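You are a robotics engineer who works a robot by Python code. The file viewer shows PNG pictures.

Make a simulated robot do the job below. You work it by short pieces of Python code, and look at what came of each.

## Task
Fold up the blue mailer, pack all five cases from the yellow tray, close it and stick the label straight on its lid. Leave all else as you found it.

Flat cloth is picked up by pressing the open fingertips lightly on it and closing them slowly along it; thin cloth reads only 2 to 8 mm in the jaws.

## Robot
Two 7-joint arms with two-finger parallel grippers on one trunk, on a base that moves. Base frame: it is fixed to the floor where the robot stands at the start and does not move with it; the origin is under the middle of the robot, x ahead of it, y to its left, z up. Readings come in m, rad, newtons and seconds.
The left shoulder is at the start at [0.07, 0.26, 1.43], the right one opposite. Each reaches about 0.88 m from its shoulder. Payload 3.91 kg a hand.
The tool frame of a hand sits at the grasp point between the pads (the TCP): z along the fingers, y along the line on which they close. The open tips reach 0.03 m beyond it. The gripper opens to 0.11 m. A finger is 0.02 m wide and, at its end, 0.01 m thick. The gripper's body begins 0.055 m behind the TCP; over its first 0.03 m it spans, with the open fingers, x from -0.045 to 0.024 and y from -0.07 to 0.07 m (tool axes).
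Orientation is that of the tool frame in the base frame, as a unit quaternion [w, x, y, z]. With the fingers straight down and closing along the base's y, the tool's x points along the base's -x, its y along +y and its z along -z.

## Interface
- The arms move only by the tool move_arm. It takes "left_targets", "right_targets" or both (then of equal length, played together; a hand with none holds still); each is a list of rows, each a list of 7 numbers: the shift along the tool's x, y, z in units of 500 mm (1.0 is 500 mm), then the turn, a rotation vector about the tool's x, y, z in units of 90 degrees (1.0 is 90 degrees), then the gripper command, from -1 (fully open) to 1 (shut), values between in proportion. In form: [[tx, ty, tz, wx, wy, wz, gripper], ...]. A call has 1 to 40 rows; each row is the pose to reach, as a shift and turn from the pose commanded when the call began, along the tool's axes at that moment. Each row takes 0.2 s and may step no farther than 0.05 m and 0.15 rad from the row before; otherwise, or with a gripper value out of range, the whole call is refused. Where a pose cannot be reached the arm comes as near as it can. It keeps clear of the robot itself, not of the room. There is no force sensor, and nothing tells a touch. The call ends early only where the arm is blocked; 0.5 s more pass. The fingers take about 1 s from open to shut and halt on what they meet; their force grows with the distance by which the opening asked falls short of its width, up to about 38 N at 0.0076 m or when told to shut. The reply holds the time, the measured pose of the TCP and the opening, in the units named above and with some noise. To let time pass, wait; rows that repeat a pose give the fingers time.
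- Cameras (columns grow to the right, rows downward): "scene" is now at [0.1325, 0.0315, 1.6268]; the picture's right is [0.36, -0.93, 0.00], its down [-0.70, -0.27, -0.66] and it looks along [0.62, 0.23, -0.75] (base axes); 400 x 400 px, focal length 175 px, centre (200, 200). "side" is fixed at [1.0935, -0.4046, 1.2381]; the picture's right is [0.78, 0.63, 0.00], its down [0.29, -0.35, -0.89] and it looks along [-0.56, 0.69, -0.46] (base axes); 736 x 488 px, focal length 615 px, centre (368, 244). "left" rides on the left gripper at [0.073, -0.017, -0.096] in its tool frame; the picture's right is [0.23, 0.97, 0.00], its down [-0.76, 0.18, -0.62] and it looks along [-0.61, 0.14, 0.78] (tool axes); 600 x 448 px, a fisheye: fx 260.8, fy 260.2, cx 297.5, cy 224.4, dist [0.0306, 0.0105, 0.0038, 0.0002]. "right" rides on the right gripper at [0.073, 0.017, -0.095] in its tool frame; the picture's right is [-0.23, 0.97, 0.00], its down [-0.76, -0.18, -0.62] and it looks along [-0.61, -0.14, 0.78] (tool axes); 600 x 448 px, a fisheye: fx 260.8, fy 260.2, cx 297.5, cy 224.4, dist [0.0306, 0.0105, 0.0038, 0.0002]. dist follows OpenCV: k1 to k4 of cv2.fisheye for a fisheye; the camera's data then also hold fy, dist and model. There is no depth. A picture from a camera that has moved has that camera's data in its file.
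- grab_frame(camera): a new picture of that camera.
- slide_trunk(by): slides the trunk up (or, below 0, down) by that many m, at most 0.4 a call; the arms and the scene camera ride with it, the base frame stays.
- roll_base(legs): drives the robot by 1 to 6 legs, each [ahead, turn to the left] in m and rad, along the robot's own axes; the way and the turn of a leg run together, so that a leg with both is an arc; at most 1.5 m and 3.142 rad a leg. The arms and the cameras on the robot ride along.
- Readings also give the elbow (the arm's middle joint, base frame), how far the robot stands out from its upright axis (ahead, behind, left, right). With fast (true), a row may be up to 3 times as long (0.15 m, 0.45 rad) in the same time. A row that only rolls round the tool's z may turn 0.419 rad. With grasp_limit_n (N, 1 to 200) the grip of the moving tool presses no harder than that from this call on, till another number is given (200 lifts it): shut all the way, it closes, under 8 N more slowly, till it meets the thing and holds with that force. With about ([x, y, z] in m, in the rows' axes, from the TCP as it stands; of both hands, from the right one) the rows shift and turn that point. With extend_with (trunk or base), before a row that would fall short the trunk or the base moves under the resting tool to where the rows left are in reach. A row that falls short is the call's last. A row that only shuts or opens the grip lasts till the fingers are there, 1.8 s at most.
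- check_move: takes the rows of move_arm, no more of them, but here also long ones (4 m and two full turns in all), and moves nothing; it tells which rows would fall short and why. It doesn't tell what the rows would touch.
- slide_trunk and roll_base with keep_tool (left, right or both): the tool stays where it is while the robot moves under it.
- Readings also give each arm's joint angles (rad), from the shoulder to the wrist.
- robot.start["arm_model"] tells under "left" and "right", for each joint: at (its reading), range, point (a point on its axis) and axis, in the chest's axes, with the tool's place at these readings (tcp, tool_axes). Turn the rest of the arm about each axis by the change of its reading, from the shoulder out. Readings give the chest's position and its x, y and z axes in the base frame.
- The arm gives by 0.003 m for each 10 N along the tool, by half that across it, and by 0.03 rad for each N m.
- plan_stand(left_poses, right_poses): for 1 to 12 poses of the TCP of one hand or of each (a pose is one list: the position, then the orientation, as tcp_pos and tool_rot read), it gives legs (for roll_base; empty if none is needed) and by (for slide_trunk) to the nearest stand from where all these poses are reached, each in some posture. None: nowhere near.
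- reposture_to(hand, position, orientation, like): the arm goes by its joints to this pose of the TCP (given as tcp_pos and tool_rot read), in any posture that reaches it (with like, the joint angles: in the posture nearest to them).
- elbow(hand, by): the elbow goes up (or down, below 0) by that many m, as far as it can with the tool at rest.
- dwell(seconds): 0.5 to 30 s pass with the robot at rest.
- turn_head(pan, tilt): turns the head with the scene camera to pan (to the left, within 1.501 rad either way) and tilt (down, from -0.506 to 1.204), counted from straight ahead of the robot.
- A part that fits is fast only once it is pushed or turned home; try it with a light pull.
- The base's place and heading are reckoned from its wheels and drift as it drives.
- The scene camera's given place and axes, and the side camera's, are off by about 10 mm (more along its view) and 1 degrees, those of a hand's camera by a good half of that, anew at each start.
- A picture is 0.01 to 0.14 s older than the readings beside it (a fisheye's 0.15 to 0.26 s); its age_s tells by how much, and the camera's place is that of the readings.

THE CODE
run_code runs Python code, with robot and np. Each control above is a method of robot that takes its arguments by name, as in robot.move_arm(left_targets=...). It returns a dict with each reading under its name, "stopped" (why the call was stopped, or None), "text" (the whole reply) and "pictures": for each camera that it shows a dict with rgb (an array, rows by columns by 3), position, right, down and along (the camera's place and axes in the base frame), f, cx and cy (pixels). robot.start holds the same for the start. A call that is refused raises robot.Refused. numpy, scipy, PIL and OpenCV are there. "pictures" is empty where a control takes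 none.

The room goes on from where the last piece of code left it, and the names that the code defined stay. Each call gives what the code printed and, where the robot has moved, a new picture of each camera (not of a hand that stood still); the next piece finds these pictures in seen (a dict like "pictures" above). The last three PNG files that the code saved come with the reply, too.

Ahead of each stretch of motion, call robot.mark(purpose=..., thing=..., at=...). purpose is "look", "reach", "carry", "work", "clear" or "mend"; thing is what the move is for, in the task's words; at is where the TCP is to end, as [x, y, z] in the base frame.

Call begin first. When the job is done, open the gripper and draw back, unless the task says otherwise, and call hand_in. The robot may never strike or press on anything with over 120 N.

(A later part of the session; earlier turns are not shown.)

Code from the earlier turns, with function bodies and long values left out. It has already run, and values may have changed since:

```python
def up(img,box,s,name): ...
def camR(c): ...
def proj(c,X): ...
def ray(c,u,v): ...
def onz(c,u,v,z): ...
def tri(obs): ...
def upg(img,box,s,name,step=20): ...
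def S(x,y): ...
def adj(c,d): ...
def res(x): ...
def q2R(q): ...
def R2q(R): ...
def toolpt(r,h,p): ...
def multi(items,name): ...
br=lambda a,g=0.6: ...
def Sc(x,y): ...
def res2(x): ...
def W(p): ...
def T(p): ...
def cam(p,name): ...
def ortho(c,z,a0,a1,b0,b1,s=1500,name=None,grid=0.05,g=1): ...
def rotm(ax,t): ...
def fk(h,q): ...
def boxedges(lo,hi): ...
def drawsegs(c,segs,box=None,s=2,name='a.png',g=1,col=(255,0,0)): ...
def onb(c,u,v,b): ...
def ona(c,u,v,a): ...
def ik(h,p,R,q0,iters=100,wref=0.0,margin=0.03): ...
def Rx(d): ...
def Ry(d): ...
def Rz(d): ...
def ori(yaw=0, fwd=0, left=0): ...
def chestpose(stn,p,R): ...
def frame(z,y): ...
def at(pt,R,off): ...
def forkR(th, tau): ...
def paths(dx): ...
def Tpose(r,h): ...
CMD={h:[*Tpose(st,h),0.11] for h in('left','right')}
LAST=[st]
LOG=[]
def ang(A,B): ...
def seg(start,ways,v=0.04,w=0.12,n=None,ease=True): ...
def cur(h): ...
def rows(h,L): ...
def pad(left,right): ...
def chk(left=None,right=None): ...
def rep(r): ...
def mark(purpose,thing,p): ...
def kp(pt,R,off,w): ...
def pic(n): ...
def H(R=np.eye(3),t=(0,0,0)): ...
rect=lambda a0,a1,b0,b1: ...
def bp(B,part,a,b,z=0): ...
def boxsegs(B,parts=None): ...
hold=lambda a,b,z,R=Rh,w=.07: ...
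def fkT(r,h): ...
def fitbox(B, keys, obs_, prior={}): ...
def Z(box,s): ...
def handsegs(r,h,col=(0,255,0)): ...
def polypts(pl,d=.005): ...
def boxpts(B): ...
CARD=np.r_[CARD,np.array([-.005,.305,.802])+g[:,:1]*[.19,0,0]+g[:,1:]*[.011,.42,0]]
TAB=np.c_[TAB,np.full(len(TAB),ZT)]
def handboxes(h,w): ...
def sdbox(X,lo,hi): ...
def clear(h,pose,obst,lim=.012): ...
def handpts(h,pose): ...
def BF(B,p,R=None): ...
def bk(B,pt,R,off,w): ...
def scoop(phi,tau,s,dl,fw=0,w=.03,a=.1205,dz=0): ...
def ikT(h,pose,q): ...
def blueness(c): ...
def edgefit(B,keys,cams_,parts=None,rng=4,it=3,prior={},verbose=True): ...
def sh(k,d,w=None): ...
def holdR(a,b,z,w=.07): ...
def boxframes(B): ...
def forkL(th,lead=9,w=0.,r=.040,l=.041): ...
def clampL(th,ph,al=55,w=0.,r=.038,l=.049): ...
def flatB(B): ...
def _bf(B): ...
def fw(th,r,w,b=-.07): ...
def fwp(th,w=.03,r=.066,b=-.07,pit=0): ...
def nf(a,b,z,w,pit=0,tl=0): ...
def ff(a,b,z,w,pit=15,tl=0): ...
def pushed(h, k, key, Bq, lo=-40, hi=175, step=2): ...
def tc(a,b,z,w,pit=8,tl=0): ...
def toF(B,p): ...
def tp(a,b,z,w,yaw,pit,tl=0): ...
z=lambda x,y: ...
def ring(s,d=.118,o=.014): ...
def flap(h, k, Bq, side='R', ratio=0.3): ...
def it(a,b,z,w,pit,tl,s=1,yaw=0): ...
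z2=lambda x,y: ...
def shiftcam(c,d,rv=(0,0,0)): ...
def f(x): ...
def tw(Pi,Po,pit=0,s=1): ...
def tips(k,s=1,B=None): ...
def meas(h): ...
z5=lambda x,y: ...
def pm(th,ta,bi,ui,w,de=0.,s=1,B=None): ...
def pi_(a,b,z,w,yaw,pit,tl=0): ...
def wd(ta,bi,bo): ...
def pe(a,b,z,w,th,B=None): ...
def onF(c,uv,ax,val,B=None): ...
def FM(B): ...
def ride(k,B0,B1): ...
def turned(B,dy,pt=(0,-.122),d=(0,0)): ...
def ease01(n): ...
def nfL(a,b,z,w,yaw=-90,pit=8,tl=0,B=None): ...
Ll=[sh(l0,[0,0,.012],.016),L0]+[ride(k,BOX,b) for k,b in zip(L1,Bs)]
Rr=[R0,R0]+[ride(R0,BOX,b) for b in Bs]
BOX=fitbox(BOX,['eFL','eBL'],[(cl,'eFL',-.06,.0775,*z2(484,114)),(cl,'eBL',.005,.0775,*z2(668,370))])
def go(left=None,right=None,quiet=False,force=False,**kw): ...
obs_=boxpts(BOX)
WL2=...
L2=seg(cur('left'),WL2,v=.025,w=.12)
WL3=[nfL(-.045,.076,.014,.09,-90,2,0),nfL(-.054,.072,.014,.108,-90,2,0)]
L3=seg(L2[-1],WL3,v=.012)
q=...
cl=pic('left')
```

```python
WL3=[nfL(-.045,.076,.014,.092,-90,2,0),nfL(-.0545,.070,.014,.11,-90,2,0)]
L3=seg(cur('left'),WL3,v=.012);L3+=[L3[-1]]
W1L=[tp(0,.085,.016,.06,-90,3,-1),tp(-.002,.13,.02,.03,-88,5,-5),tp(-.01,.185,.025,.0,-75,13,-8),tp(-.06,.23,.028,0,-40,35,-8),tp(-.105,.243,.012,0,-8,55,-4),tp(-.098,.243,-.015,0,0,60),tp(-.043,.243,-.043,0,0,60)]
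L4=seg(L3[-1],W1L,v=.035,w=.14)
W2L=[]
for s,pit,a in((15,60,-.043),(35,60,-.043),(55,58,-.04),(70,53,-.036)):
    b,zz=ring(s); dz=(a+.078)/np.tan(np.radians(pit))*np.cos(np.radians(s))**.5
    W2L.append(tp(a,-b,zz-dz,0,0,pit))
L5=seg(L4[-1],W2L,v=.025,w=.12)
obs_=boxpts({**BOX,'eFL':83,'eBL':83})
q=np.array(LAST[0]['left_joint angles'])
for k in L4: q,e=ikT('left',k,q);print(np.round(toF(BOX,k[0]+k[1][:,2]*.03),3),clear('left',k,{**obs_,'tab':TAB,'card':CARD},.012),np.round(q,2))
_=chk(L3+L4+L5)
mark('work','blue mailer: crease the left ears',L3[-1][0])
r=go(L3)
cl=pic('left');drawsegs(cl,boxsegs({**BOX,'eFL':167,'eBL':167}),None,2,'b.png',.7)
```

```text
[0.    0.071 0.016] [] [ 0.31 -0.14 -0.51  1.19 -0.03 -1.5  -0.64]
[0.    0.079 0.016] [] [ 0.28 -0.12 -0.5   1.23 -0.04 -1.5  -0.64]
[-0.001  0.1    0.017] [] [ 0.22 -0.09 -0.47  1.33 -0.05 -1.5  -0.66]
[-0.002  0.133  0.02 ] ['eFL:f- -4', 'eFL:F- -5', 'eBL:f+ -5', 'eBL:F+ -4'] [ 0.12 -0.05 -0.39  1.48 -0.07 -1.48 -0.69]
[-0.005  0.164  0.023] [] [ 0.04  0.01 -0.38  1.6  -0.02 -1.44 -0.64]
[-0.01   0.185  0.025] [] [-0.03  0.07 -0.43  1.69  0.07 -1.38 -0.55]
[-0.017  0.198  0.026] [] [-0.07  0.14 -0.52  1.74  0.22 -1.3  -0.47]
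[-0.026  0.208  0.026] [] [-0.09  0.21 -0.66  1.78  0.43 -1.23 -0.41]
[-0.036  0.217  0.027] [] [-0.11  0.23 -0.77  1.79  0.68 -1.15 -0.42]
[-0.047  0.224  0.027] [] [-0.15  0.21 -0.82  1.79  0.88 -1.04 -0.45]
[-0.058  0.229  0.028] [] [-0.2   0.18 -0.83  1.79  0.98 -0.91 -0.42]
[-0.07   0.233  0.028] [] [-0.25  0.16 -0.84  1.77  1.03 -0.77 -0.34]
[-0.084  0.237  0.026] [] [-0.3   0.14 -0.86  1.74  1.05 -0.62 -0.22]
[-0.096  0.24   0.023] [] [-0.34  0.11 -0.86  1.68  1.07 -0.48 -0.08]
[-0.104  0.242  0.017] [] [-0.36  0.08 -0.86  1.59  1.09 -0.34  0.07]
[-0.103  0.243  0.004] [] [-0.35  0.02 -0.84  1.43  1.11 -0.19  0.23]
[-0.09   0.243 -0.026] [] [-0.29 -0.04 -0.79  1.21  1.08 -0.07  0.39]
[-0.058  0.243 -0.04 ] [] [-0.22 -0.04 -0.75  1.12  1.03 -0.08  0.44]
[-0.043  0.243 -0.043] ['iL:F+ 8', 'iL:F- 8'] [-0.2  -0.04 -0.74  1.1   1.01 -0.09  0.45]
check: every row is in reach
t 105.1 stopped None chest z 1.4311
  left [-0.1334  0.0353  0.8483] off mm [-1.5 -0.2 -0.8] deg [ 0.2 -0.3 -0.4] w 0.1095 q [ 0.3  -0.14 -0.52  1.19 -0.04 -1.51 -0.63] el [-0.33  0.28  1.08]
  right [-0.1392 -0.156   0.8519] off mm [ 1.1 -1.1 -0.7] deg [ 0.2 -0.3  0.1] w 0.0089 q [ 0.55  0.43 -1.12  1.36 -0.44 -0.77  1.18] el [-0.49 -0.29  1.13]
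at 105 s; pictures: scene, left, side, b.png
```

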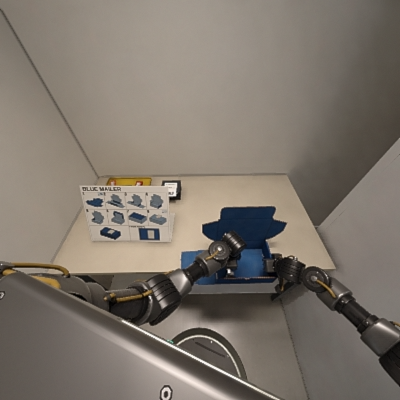

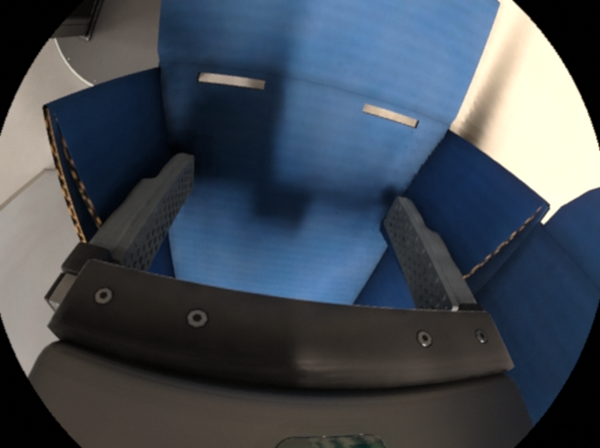

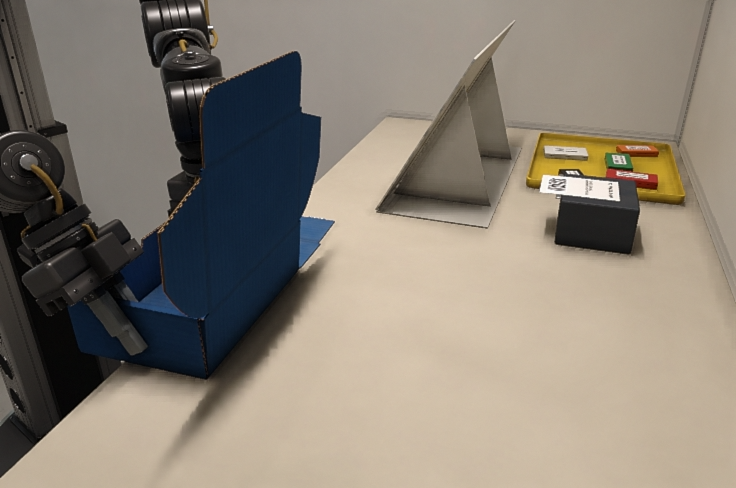

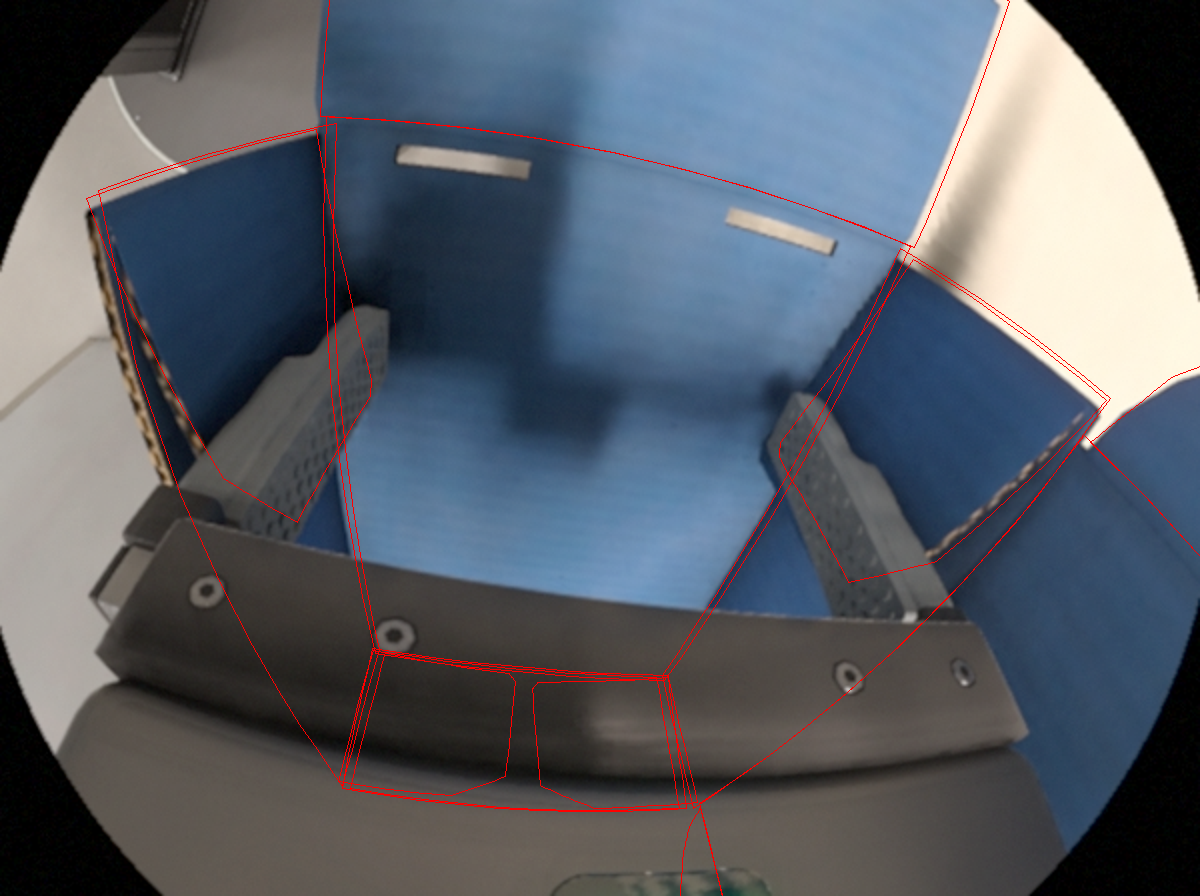

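```python
mark('reach','blue mailer: left side wall',W1L[-1][0])
r=go(L4[:13])
cs=pic('side'); cl=pic('left'); cr=pic('right')
BOX.update(eFL=83,eBL=83)
drawsegs(cl,boxsegs(BOX),None,2,'b.png',.7)
drawsegs(cr,boxsegs(BOX),(420,60,600,280),5,'a.png',.5)
sc=pic('scene'); upg(br(sc['rgb'],.7),(170,215,290,305),9,'c.png')
```

```text
t 108.2 stopped None chest z 1.429
  left [-0.2386  0.2053  0.8529] off mm [-1.6  0.8  1.6] deg [-0.1 -0.2 -0.4] w 0.0003 q [-0.16  0.25 -1.14  1.72  1.25 -0.73 -0.1 ] el [-0.45  0.47  1.06]
  right [-0.1388 -0.1572  0.8519] off mm [ 1.5 -2.3 -0.7] deg [ 0.2 -0.1  0.3] w 0.0089 q [ 0.55  0.43 -1.12  1.37 -0.44 -0.77  1.18] el [-0.48 -0.29  1.13]
at 108 s; pictures: scene, left, side, b.png, a.png, c.png
```

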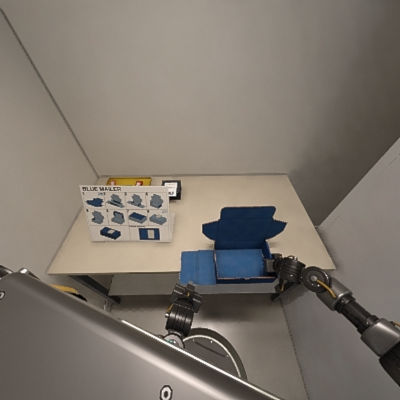

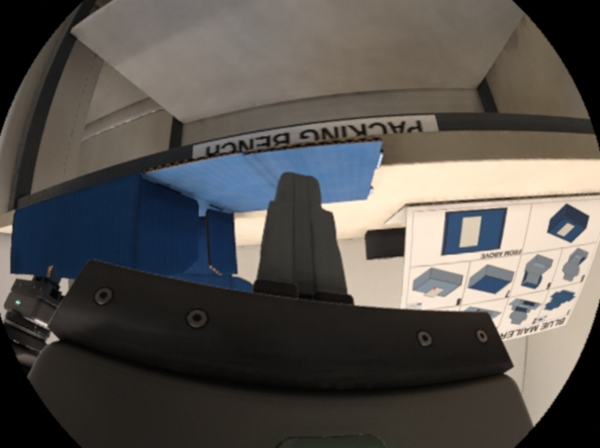

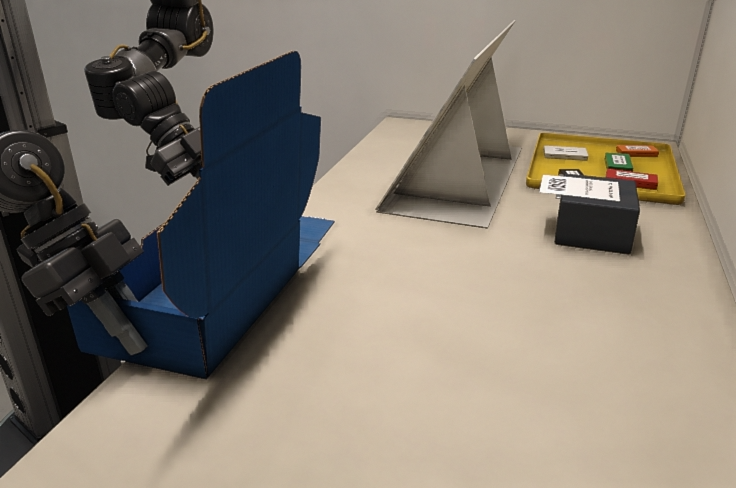

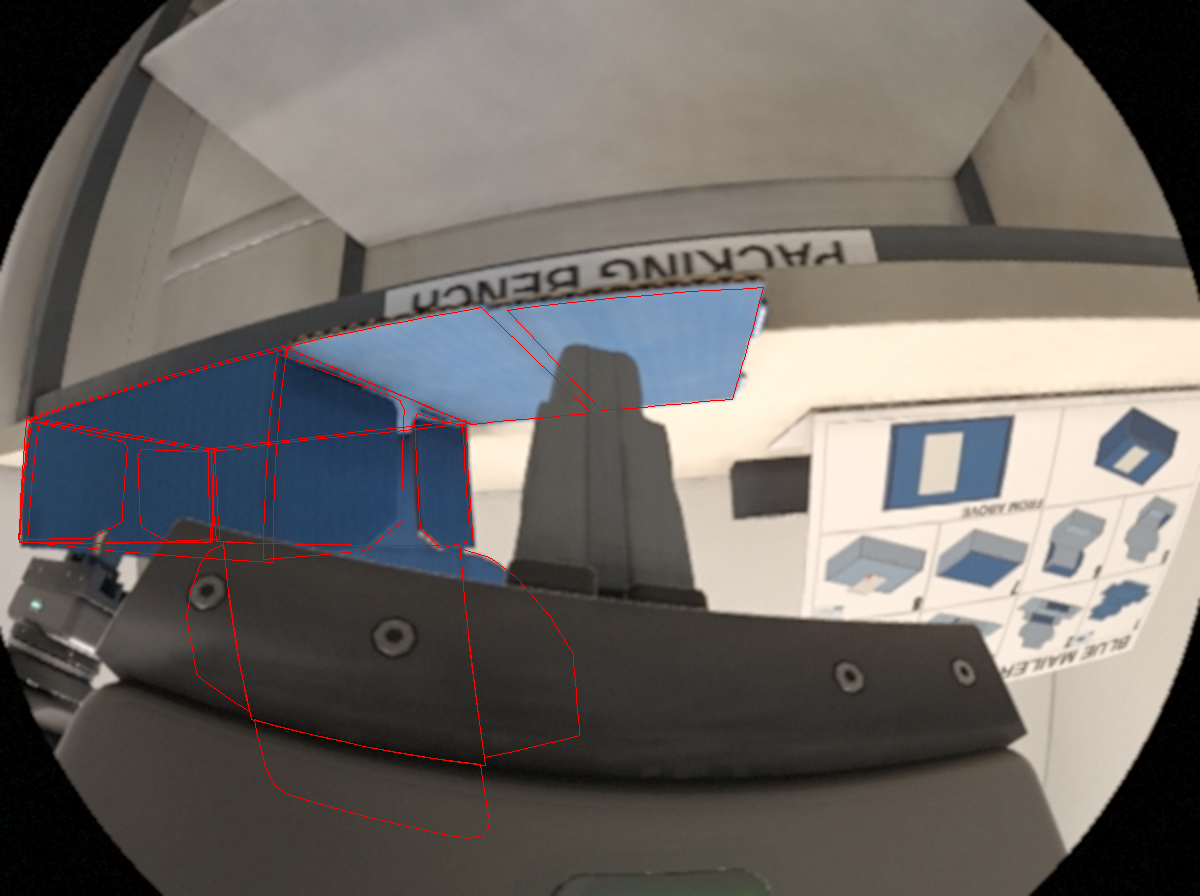

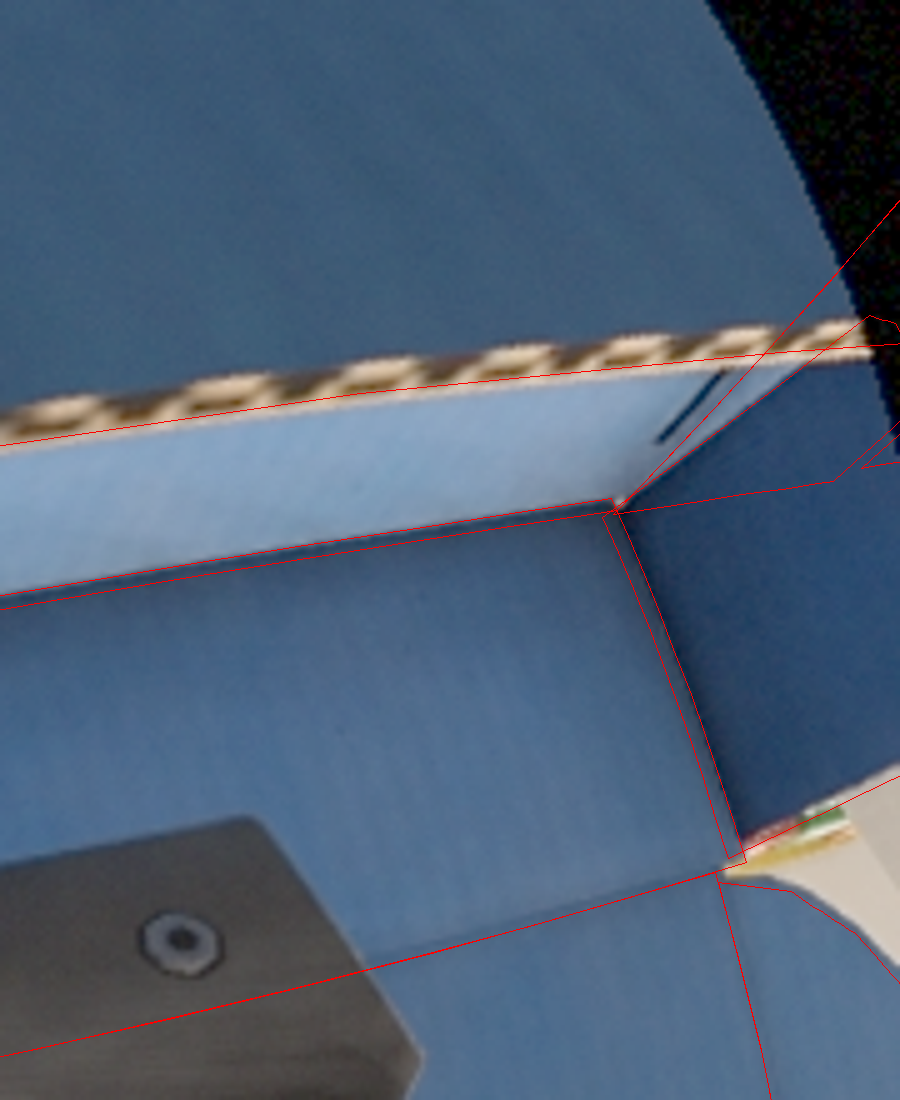

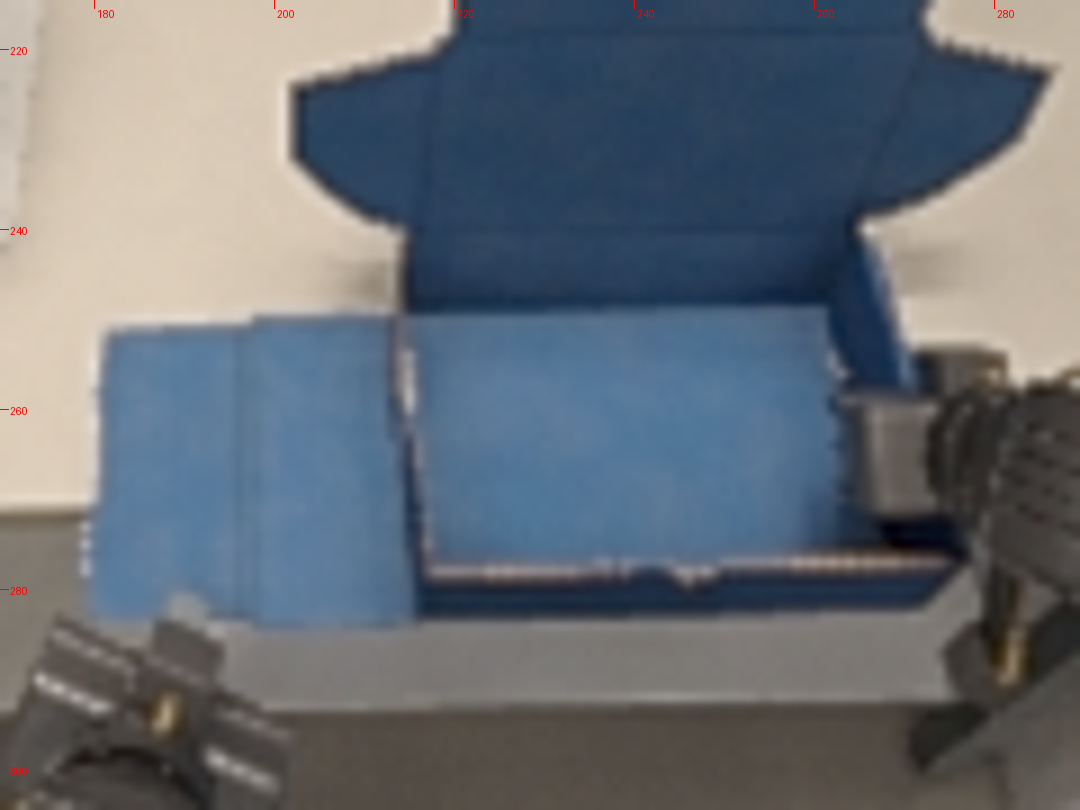

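```python
def itL(a,b,z,w,pit,tl,B=None): return bk(B or BOX,[a,b,z],ori(0,pit,-tl),[0,-(w/2+.005),.03],w)
r=go(L4[13:],quiet=True)
W3L=W2L[:3]+[itL(-.036,.175,.09,.02,54,3),itL(-.026,.150,.108,.055,47,10),itL(-.018,.137,.116,.066,42,16)]
L5=seg(cur('left'),W3L,v=.022,w=.11)
n=len(L5);e=np.r_[np.zeros(4),ease01(n-4)]
Bs=[turned(BOX,0,d=(.085*x,0)) for x in e]
Ll=[ride(k,BOX,b) for k,b in zip(L5,Bs)];Rr=[ride(cur('right'),BOX,b) for b in Bs]
for k,kk in zip(L5,Ll): print(*tips(k,-1),flap('left',k,BOX,'L'),clear('left',kk,{'tab':TAB,'card':CARD},.02))
mark('work','blue mailer: raise the left side wall',Ll[-1][0])
r=go(Ll,Rr); BOX={**Bs[-1],'sL':80,'iL':12}
cs=pic('side'); cl=pic('left'); cr=pic('right')
BOX=edgefit(BOX,['a','b','yaw','B','lid'],[cs],parts=['B','lid','tuck','wL','wR','sR','floor'],rng=6)
drawsegs(cl,boxsegs(BOX),None,2,'b.png',.7)
drawsegs(cs,boxsegs(BOX),(60,40,480,440),2.6,'a.png',.7)
```

```text
[-0.043   0.2381 -0.0313] [-0.043   0.2431 -0.0313] 0.0 (2, 'F-') []
[-0.043   0.2381 -0.01  ] [-0.043   0.2431 -0.01  ] 0.0 (12, 'F-') ['tab:f+ 18', 'tab:f- 18']
[-0.043   0.2355  0.011 ] [-0.043   0.2405  0.011 ] 0.0 (24, 'F-') []
[-0.043   0.2276  0.0307] [-0.043   0.2326  0.0307] 0.0 (36, 'F-') []
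[-0.0424  0.2167  0.0487] [-0.0424  0.2217  0.0487] 0.0 (46, 'F-') []
[-0.0406  0.203   0.0643] [-0.0406  0.208   0.0643] 0.0 (56, 'F-') []
[-0.0382  0.1867  0.0809] [-0.0382  0.1999  0.0806] 0.0081 (66, 'F-') []
[-0.0333  0.1667  0.0963] [-0.0333  0.2028  0.0932] 0.0313 (76, 'F-') []
[-0.0271  0.152   0.1067] [-0.0271  0.2089  0.0974] 0.0526 (82, 'F-') []
[-0.0208  0.141   0.1138] [-0.0208  0.2076  0.0974] 0.0636 (86, 'F-') []
[-0.018  0.137  0.116] [-0.018   0.2052  0.0964] 0.066 (88, 'F-') []
t 112.7 stopped None chest z 1.4306
  left [-0.0874  0.144   0.9315] off mm [-2.1 -0.8  1.3] deg [ 0.4 -0.1 -0.3] w 0.0656 q [-0.02  0.08 -0.63  1.78  0.8  -0.94  0.29] el [-0.41  0.39  1.05]
  right [-0.0525 -0.1578  0.852 ] off mm [ 2.8 -2.9 -0.6] deg [ 0.3 -0.3 -0.1] w 0.009 q [ 0.69  0.23 -1.08  0.97 -0.46 -0.63  1.09] el [-0.41 -0.24  1.15]
{'a': -0.046, 'b': -0.0357, 'yaw': 0.4818, 'B': 84.3048, 'lid': 0.4289} n 193 med 0.4
at 113 s; pictures: scene, right, left, side, b.png, a.png
```

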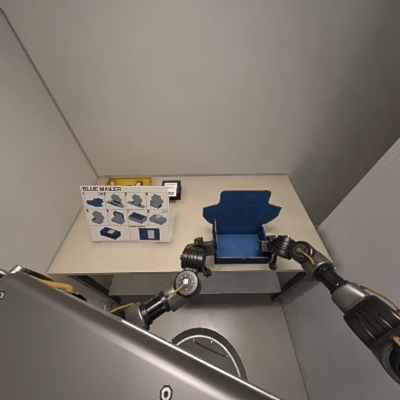

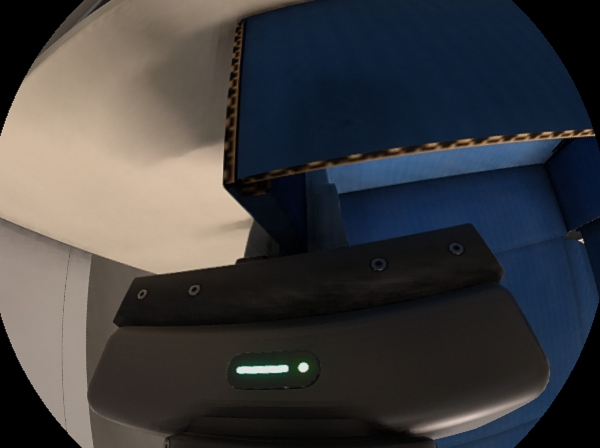

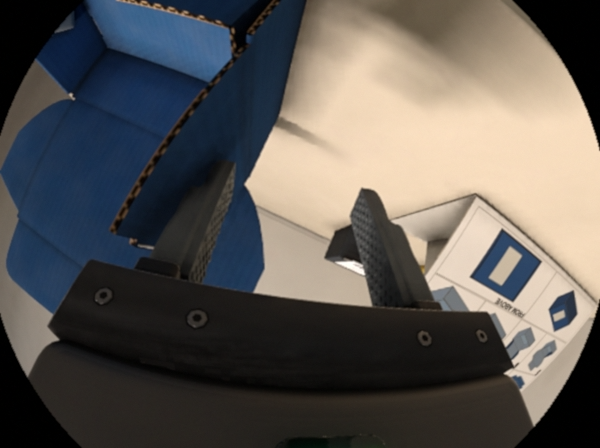

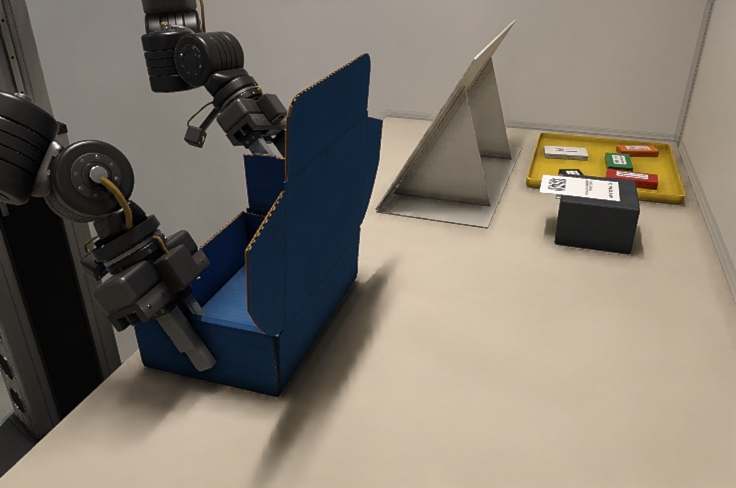

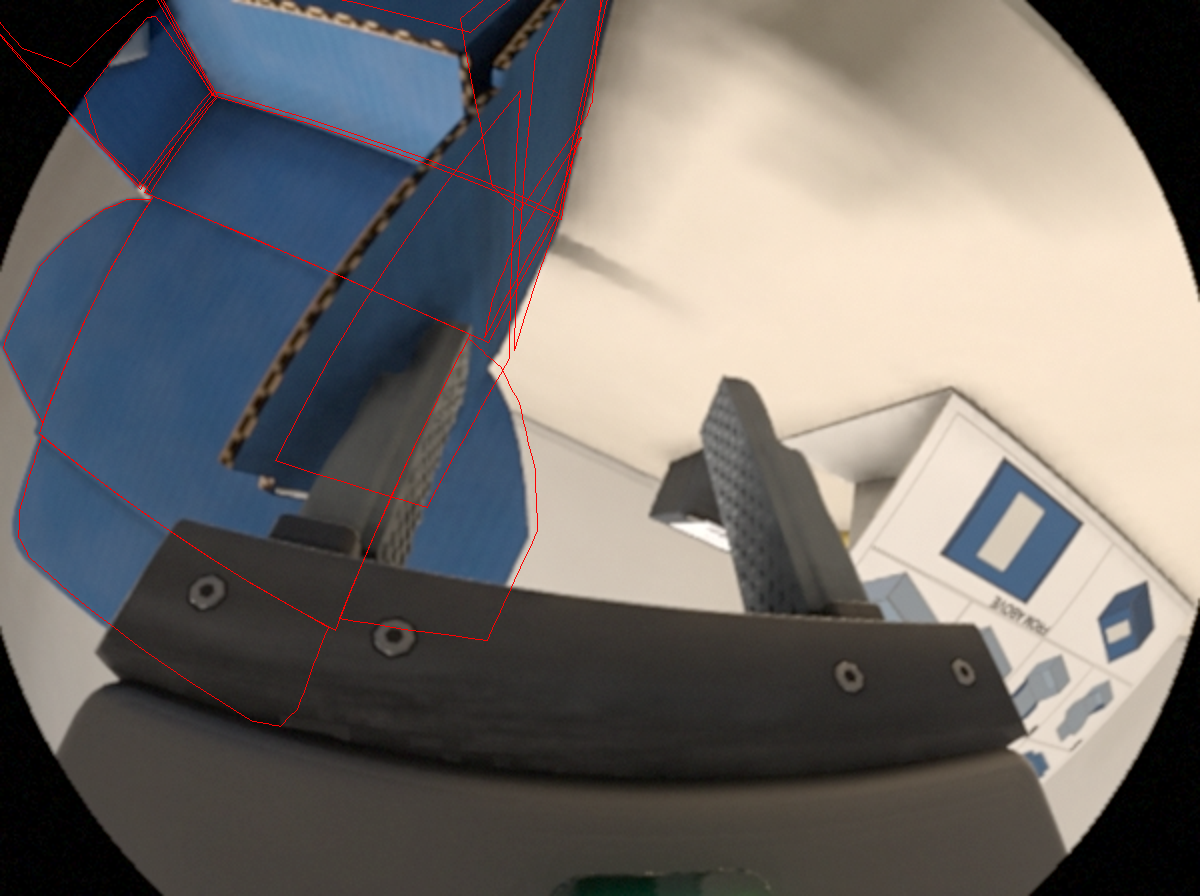

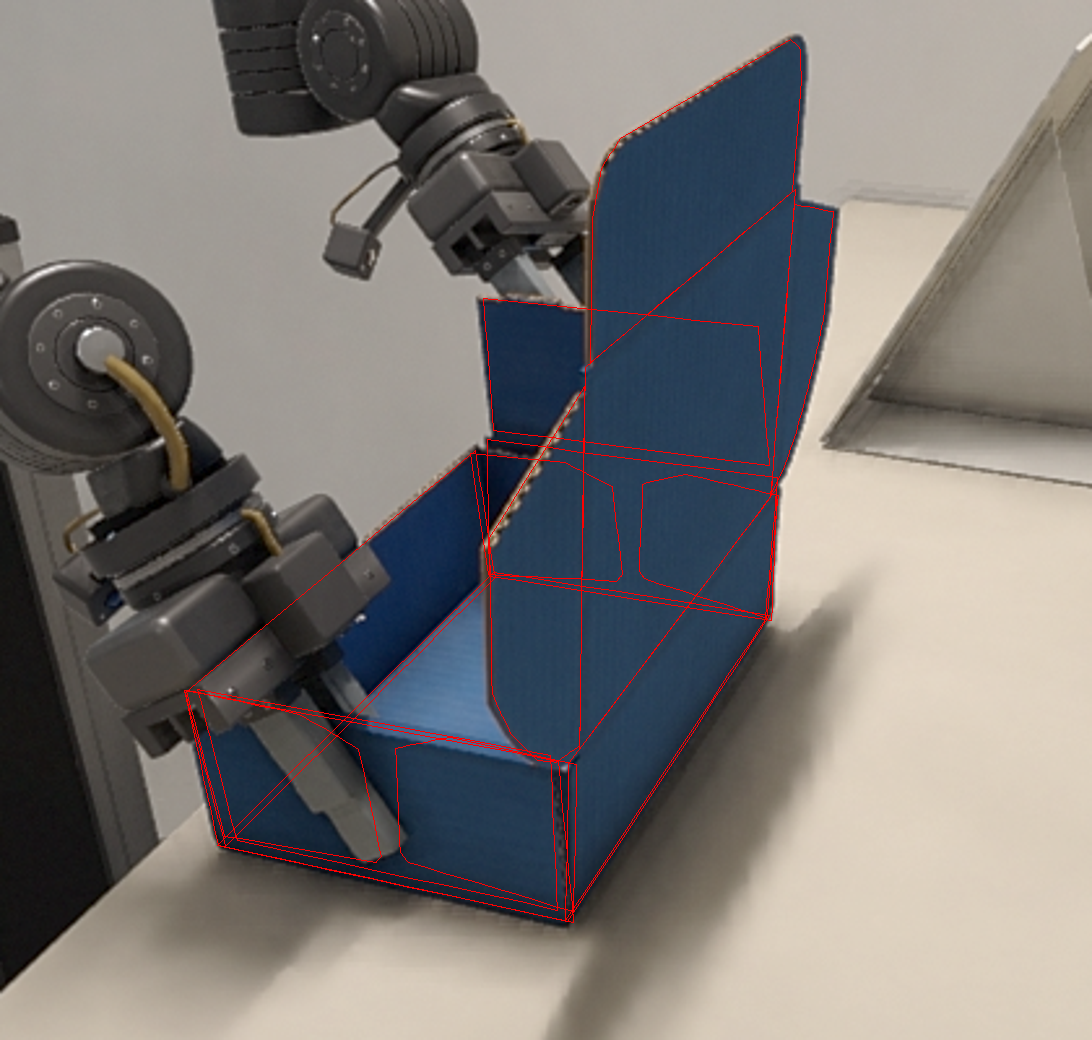

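```python
Bf=edgefit({**BOX,'roll':.01},['a','b','yaw','B','lid','roll'],[cs],parts=['B','lid','tuck','wL','wR','sR','floor'],rng=4)
Bf=edgefit(Bf,['a','b','yaw','B','lid','roll','F','sL','iL'],[cs,cl],parts=['B','lid','tuck','wL','wR','sR','floor','F','sL','iL'],rng=4,prior={'F':3,'sL':5,'iL':8})
drawsegs(cl,boxsegs(Bf),None,2,'b.png',.7)
print(tips(meas('left'),-1,Bf), tips(meas('right'),1,Bf))
```

```text
{'a': -0.0453, 'b': -0.0359, 'yaw': 0.1115, 'B': 85.0959, 'lid': -0.8682, 'roll': 0.7166} n 179 med 0.37
{'a': -0.0458, 'b': -0.0353, 'yaw': 0.0225, 'B': 84.6886, 'lid': -0.193, 'roll': 0.7112, 'F': 91.2235, 'sL': 83.2805, 'iL': 11.5007} n 391 med 0.54
(array([-0.0213,  0.1385,  0.1138]), array([-0.0215,  0.2063,  0.0939]), 0.0656) (array([ 0.0082, -0.1124,  0.0228]), array([ 0.0083, -0.1264,  0.0229]), 0.009)
at 113 s; pictures: b.png
```

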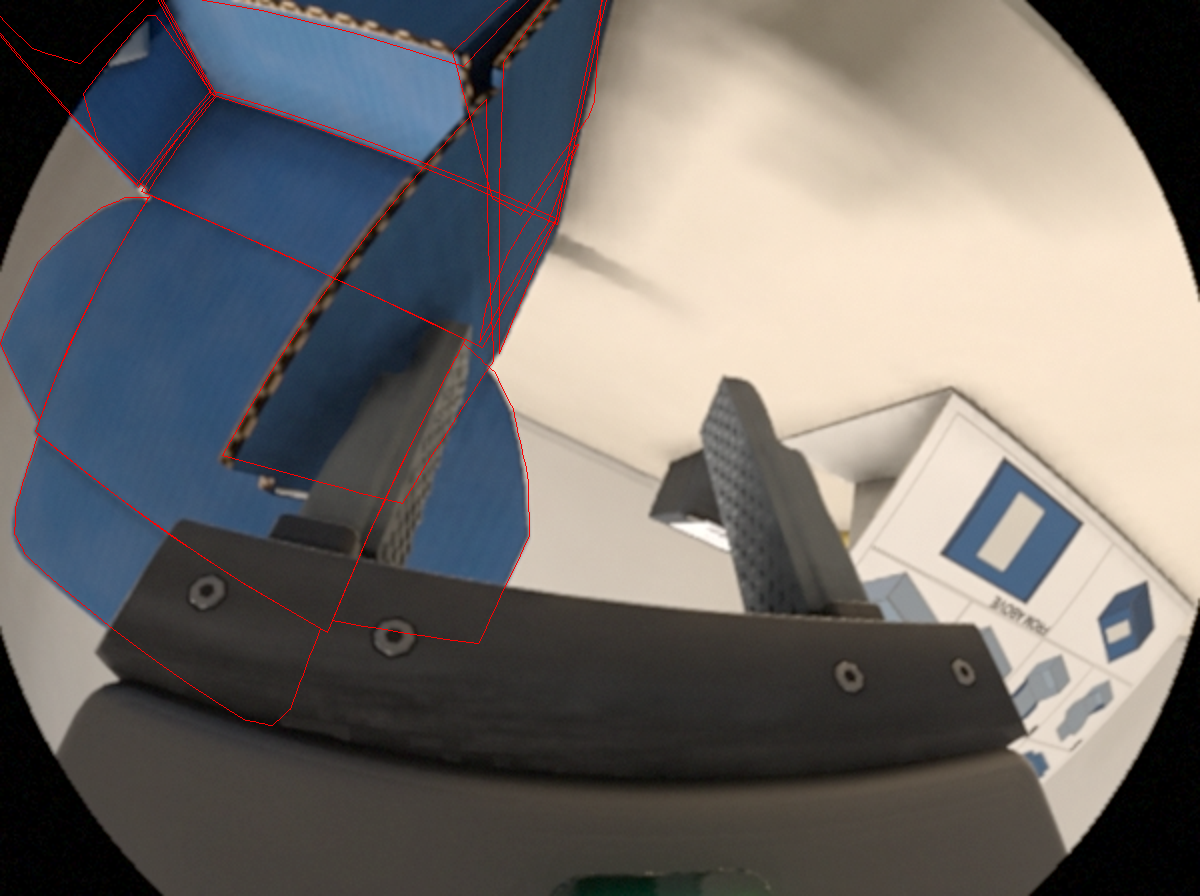

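```python
BOX.update(a=-.0458,b=-.0355,yaw=.25,roll=0,F=88,B=84.8,lid=-.3,eFL=88,eBL=88)
W4L=[itL(-.010,.110,.117,.066,38,24),itL(-.003,.088,.106,.064,35,27),itL(0,.088,.088,.052,33,22)]
L6=seg(cur('left'),W4L,v=.014,w=.1)
obs_={k:v for k,v in boxpts({**BOX,'sL':86,'iL':90}).items() if k!='iL'};RH=handpts('right',cur('right'))
for k in L6: print(*tips(k,-1),clear('left',k,{**obs_,'R':RH,'card':CARD},.012))
mark('work','blue mailer: roll the left side wall over the ears',L6[-1][0])
r=go(L6)
cs=pic('side'); cl=pic('left'); cr=pic('right')
Bq={**BOX,'sL':87,'iL':86}
drawsegs(cl,boxsegs(Bq),None,2,'b.png',.7)
drawsegs(cr,boxsegs(Bq),(420,60,600,280),4,'a.png',.5)
drawsegs(cs,boxsegs(Bq),(200,120,380,300),5,'c.png',.6)
```

```text
[-0.0165  0.1314  0.1171] [-0.0167  0.1989  0.0949] 0.066 []
[-0.013   0.1198  0.1177] [-0.0131  0.1858  0.0914] 0.066 []
[-0.0096  0.1086  0.1168] [-0.0096  0.1733  0.0876] 0.066 []
[-0.0066  0.098   0.1135] [-0.0064  0.1614  0.0827] 0.0655 []
[-0.0035  0.0891  0.1074] [-0.0035  0.1509  0.0759] 0.0643 []
[-0.0008  0.087   0.0942] [-0.0008  0.1432  0.0691] 0.0566 ['sL:f+ 12']
[0.    0.088 0.088] [-0.      0.1408  0.0666] 0.052 ['sL:f+ 10']
t 114.5 stopped None chest z 1.4305
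  left [-0.0646  0.089   0.9045] off mm [-1.9 -1.6  1.6] deg [-0.4 -0.2 -0.8] w 0.0528 q [ 0.06  0.01 -0.47  1.61  0.29 -0.98  0.66] el [-0.39  0.36  1.05]
  right [-0.0531 -0.1579  0.8518] off mm [ 2.2 -3.  -0.8] deg [-0.1 -0.4 -0.8] w 0.009 q [ 0.69  0.23 -1.08  0.97 -0.45 -0.64  1.09] el [-0.41 -0.24  1.15]
at 115 s; pictures: scene, left, side, b.png, a.png, c.png
```

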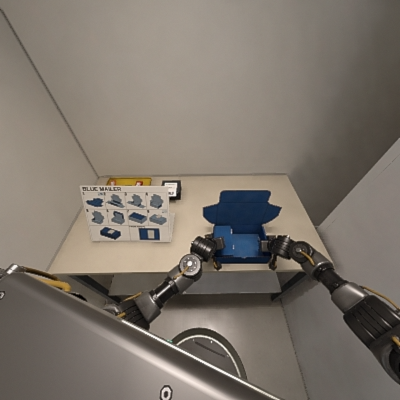

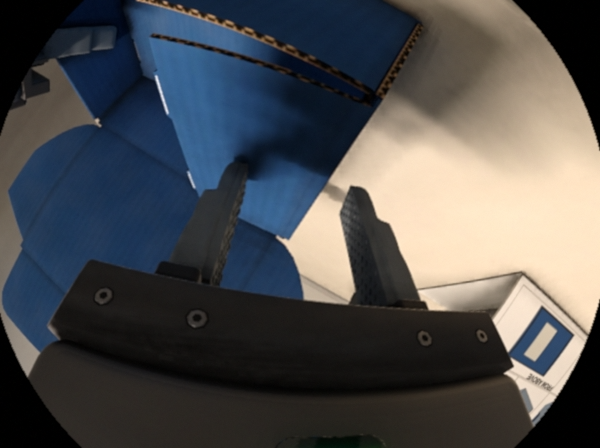

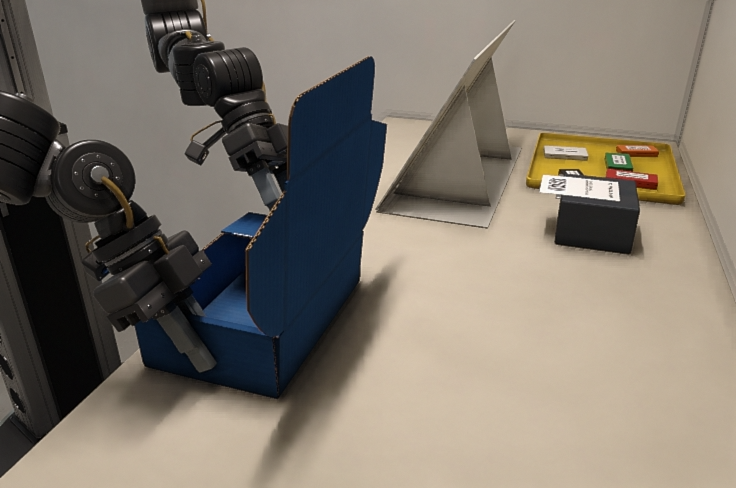

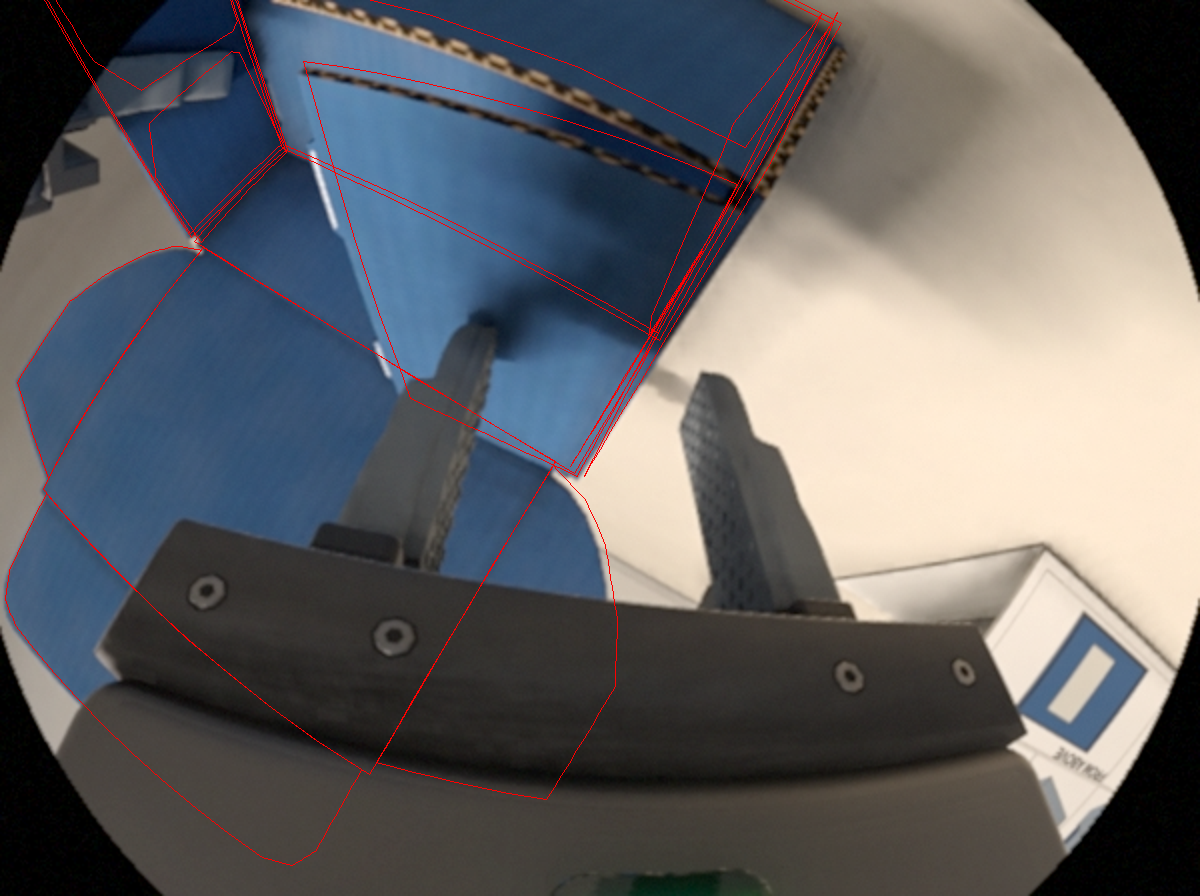

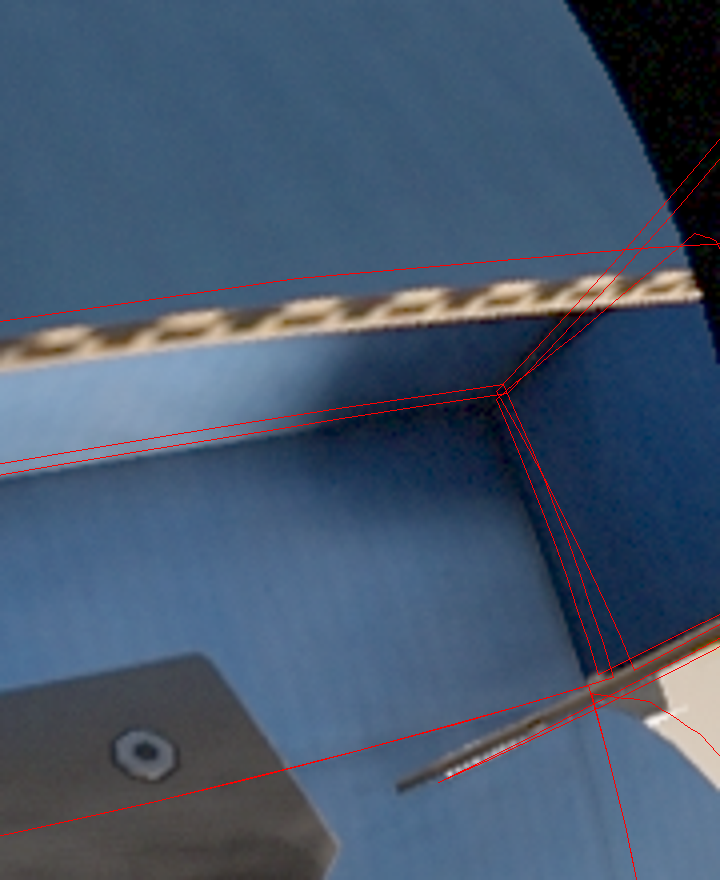

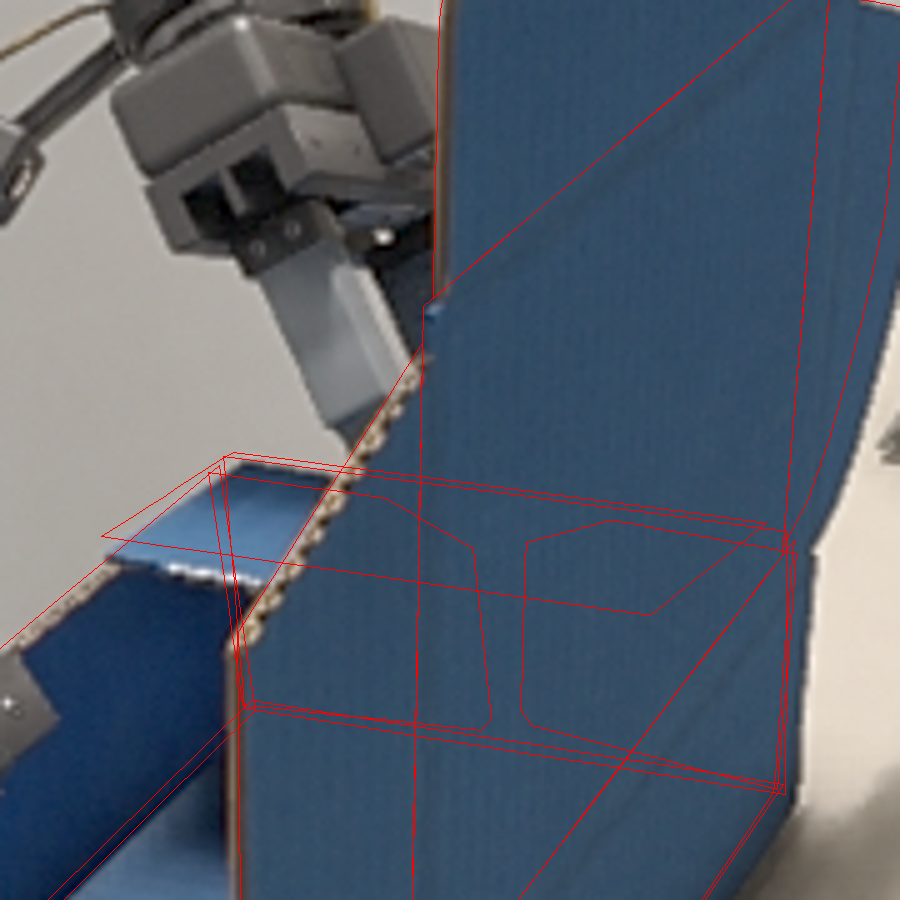

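```python
BOX=edgefit({**BOX,'sL':88,'iL':88},['a','b','yaw','B','lid'],[cs],parts=['B','lid','tuck','wL','wR','sR','floor'],rng=5)
W5L=[itL(0,.088,.068,.042,32,17),itL(.002,.094,.052,.034,31,13)]
L7=seg(cur('left'),W5L,v=.011,w=.1)
for k in L7: print(*tips(k,-1))
r=go(L7[:2])
print(tips(meas('left'),-1))
if (meas('left')[0]-cur('left')[0])[2]<.004:
    r=go(L7[2:]); print(tips(meas('left'),-1))
cs=pic('side'); cl=pic('left'); cr=pic('right')
Bq={**BOX,'sL':87,'iL':140}
drawsegs(cl,boxsegs(Bq),None,2,'b.png',.7)
drawsegs(cs,boxsegs(Bq),(200,120,380,300),5,'c.png',.6)
```

```text
{'a': -0.042, 'b': -0.0374, 'yaw': -0.8344, 'B': 85.502, 'lid': -1.447} n 200 med 0.37
[-0.0036  0.088   0.0825] [-0.0041  0.1387  0.0634] 0.0492
[-0.0005  0.0873  0.0707] [-0.0006  0.1334  0.0561] 0.0434
[0.0015 0.0915 0.0577] [0.0015 0.132  0.0473] 0.0369
[0.002 0.094 0.052] [0.002  0.132  0.0432] 0.034
t 116.0 stopped None chest z 1.4305
  left [-0.0586  0.0822  0.8909] off mm [-1.9 -1.   0.9] deg [-0.1  0.  -0.4] w 0.0431 q [ 0.12  0.01 -0.53  1.52  0.36 -1.01  0.62] el [-0.37  0.35  1.06]
  right [-0.0529 -0.1574  0.8521] off mm [ 2.4 -2.5 -0.5] deg [-0.1 -0.4 -0.7] w 0.009 q [ 0.69  0.23 -1.09  0.98 -0.45 -0.64  1.09] el [-0.41 -0.24  1.15]
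(array([-0.0026,  0.0863,  0.0716]), array([-0.0023,  0.1321,  0.0569]), 0.0431)
t 116.9 stopped None chest z 1.4305
  left [-0.0571  0.0828  0.8782] off mm [-3.4 -1.1  2.9] deg [ 0.  -0.2 -0.4] w 0.0335 q [ 0.16  0.01 -0.59  1.45  0.44 -1.04  0.58] el [-0.36  0.35  1.06]
  right [-0.0532 -0.1575  0.8521] off mm [ 2.2 -2.6 -0.5] deg [-0.1 -0.4 -0.8] w 0.009 q [ 0.69  0.23 -1.08  0.97 -0.45 -0.64  1.09] el [-0.41 -0.24  1.15]
(array([-0.0015,  0.093 ,  0.0549]), array([-0.0012,  0.1305,  0.0462]), 0.0335)
at 117 s; pictures: scene, left, side, b.png, c.png
```

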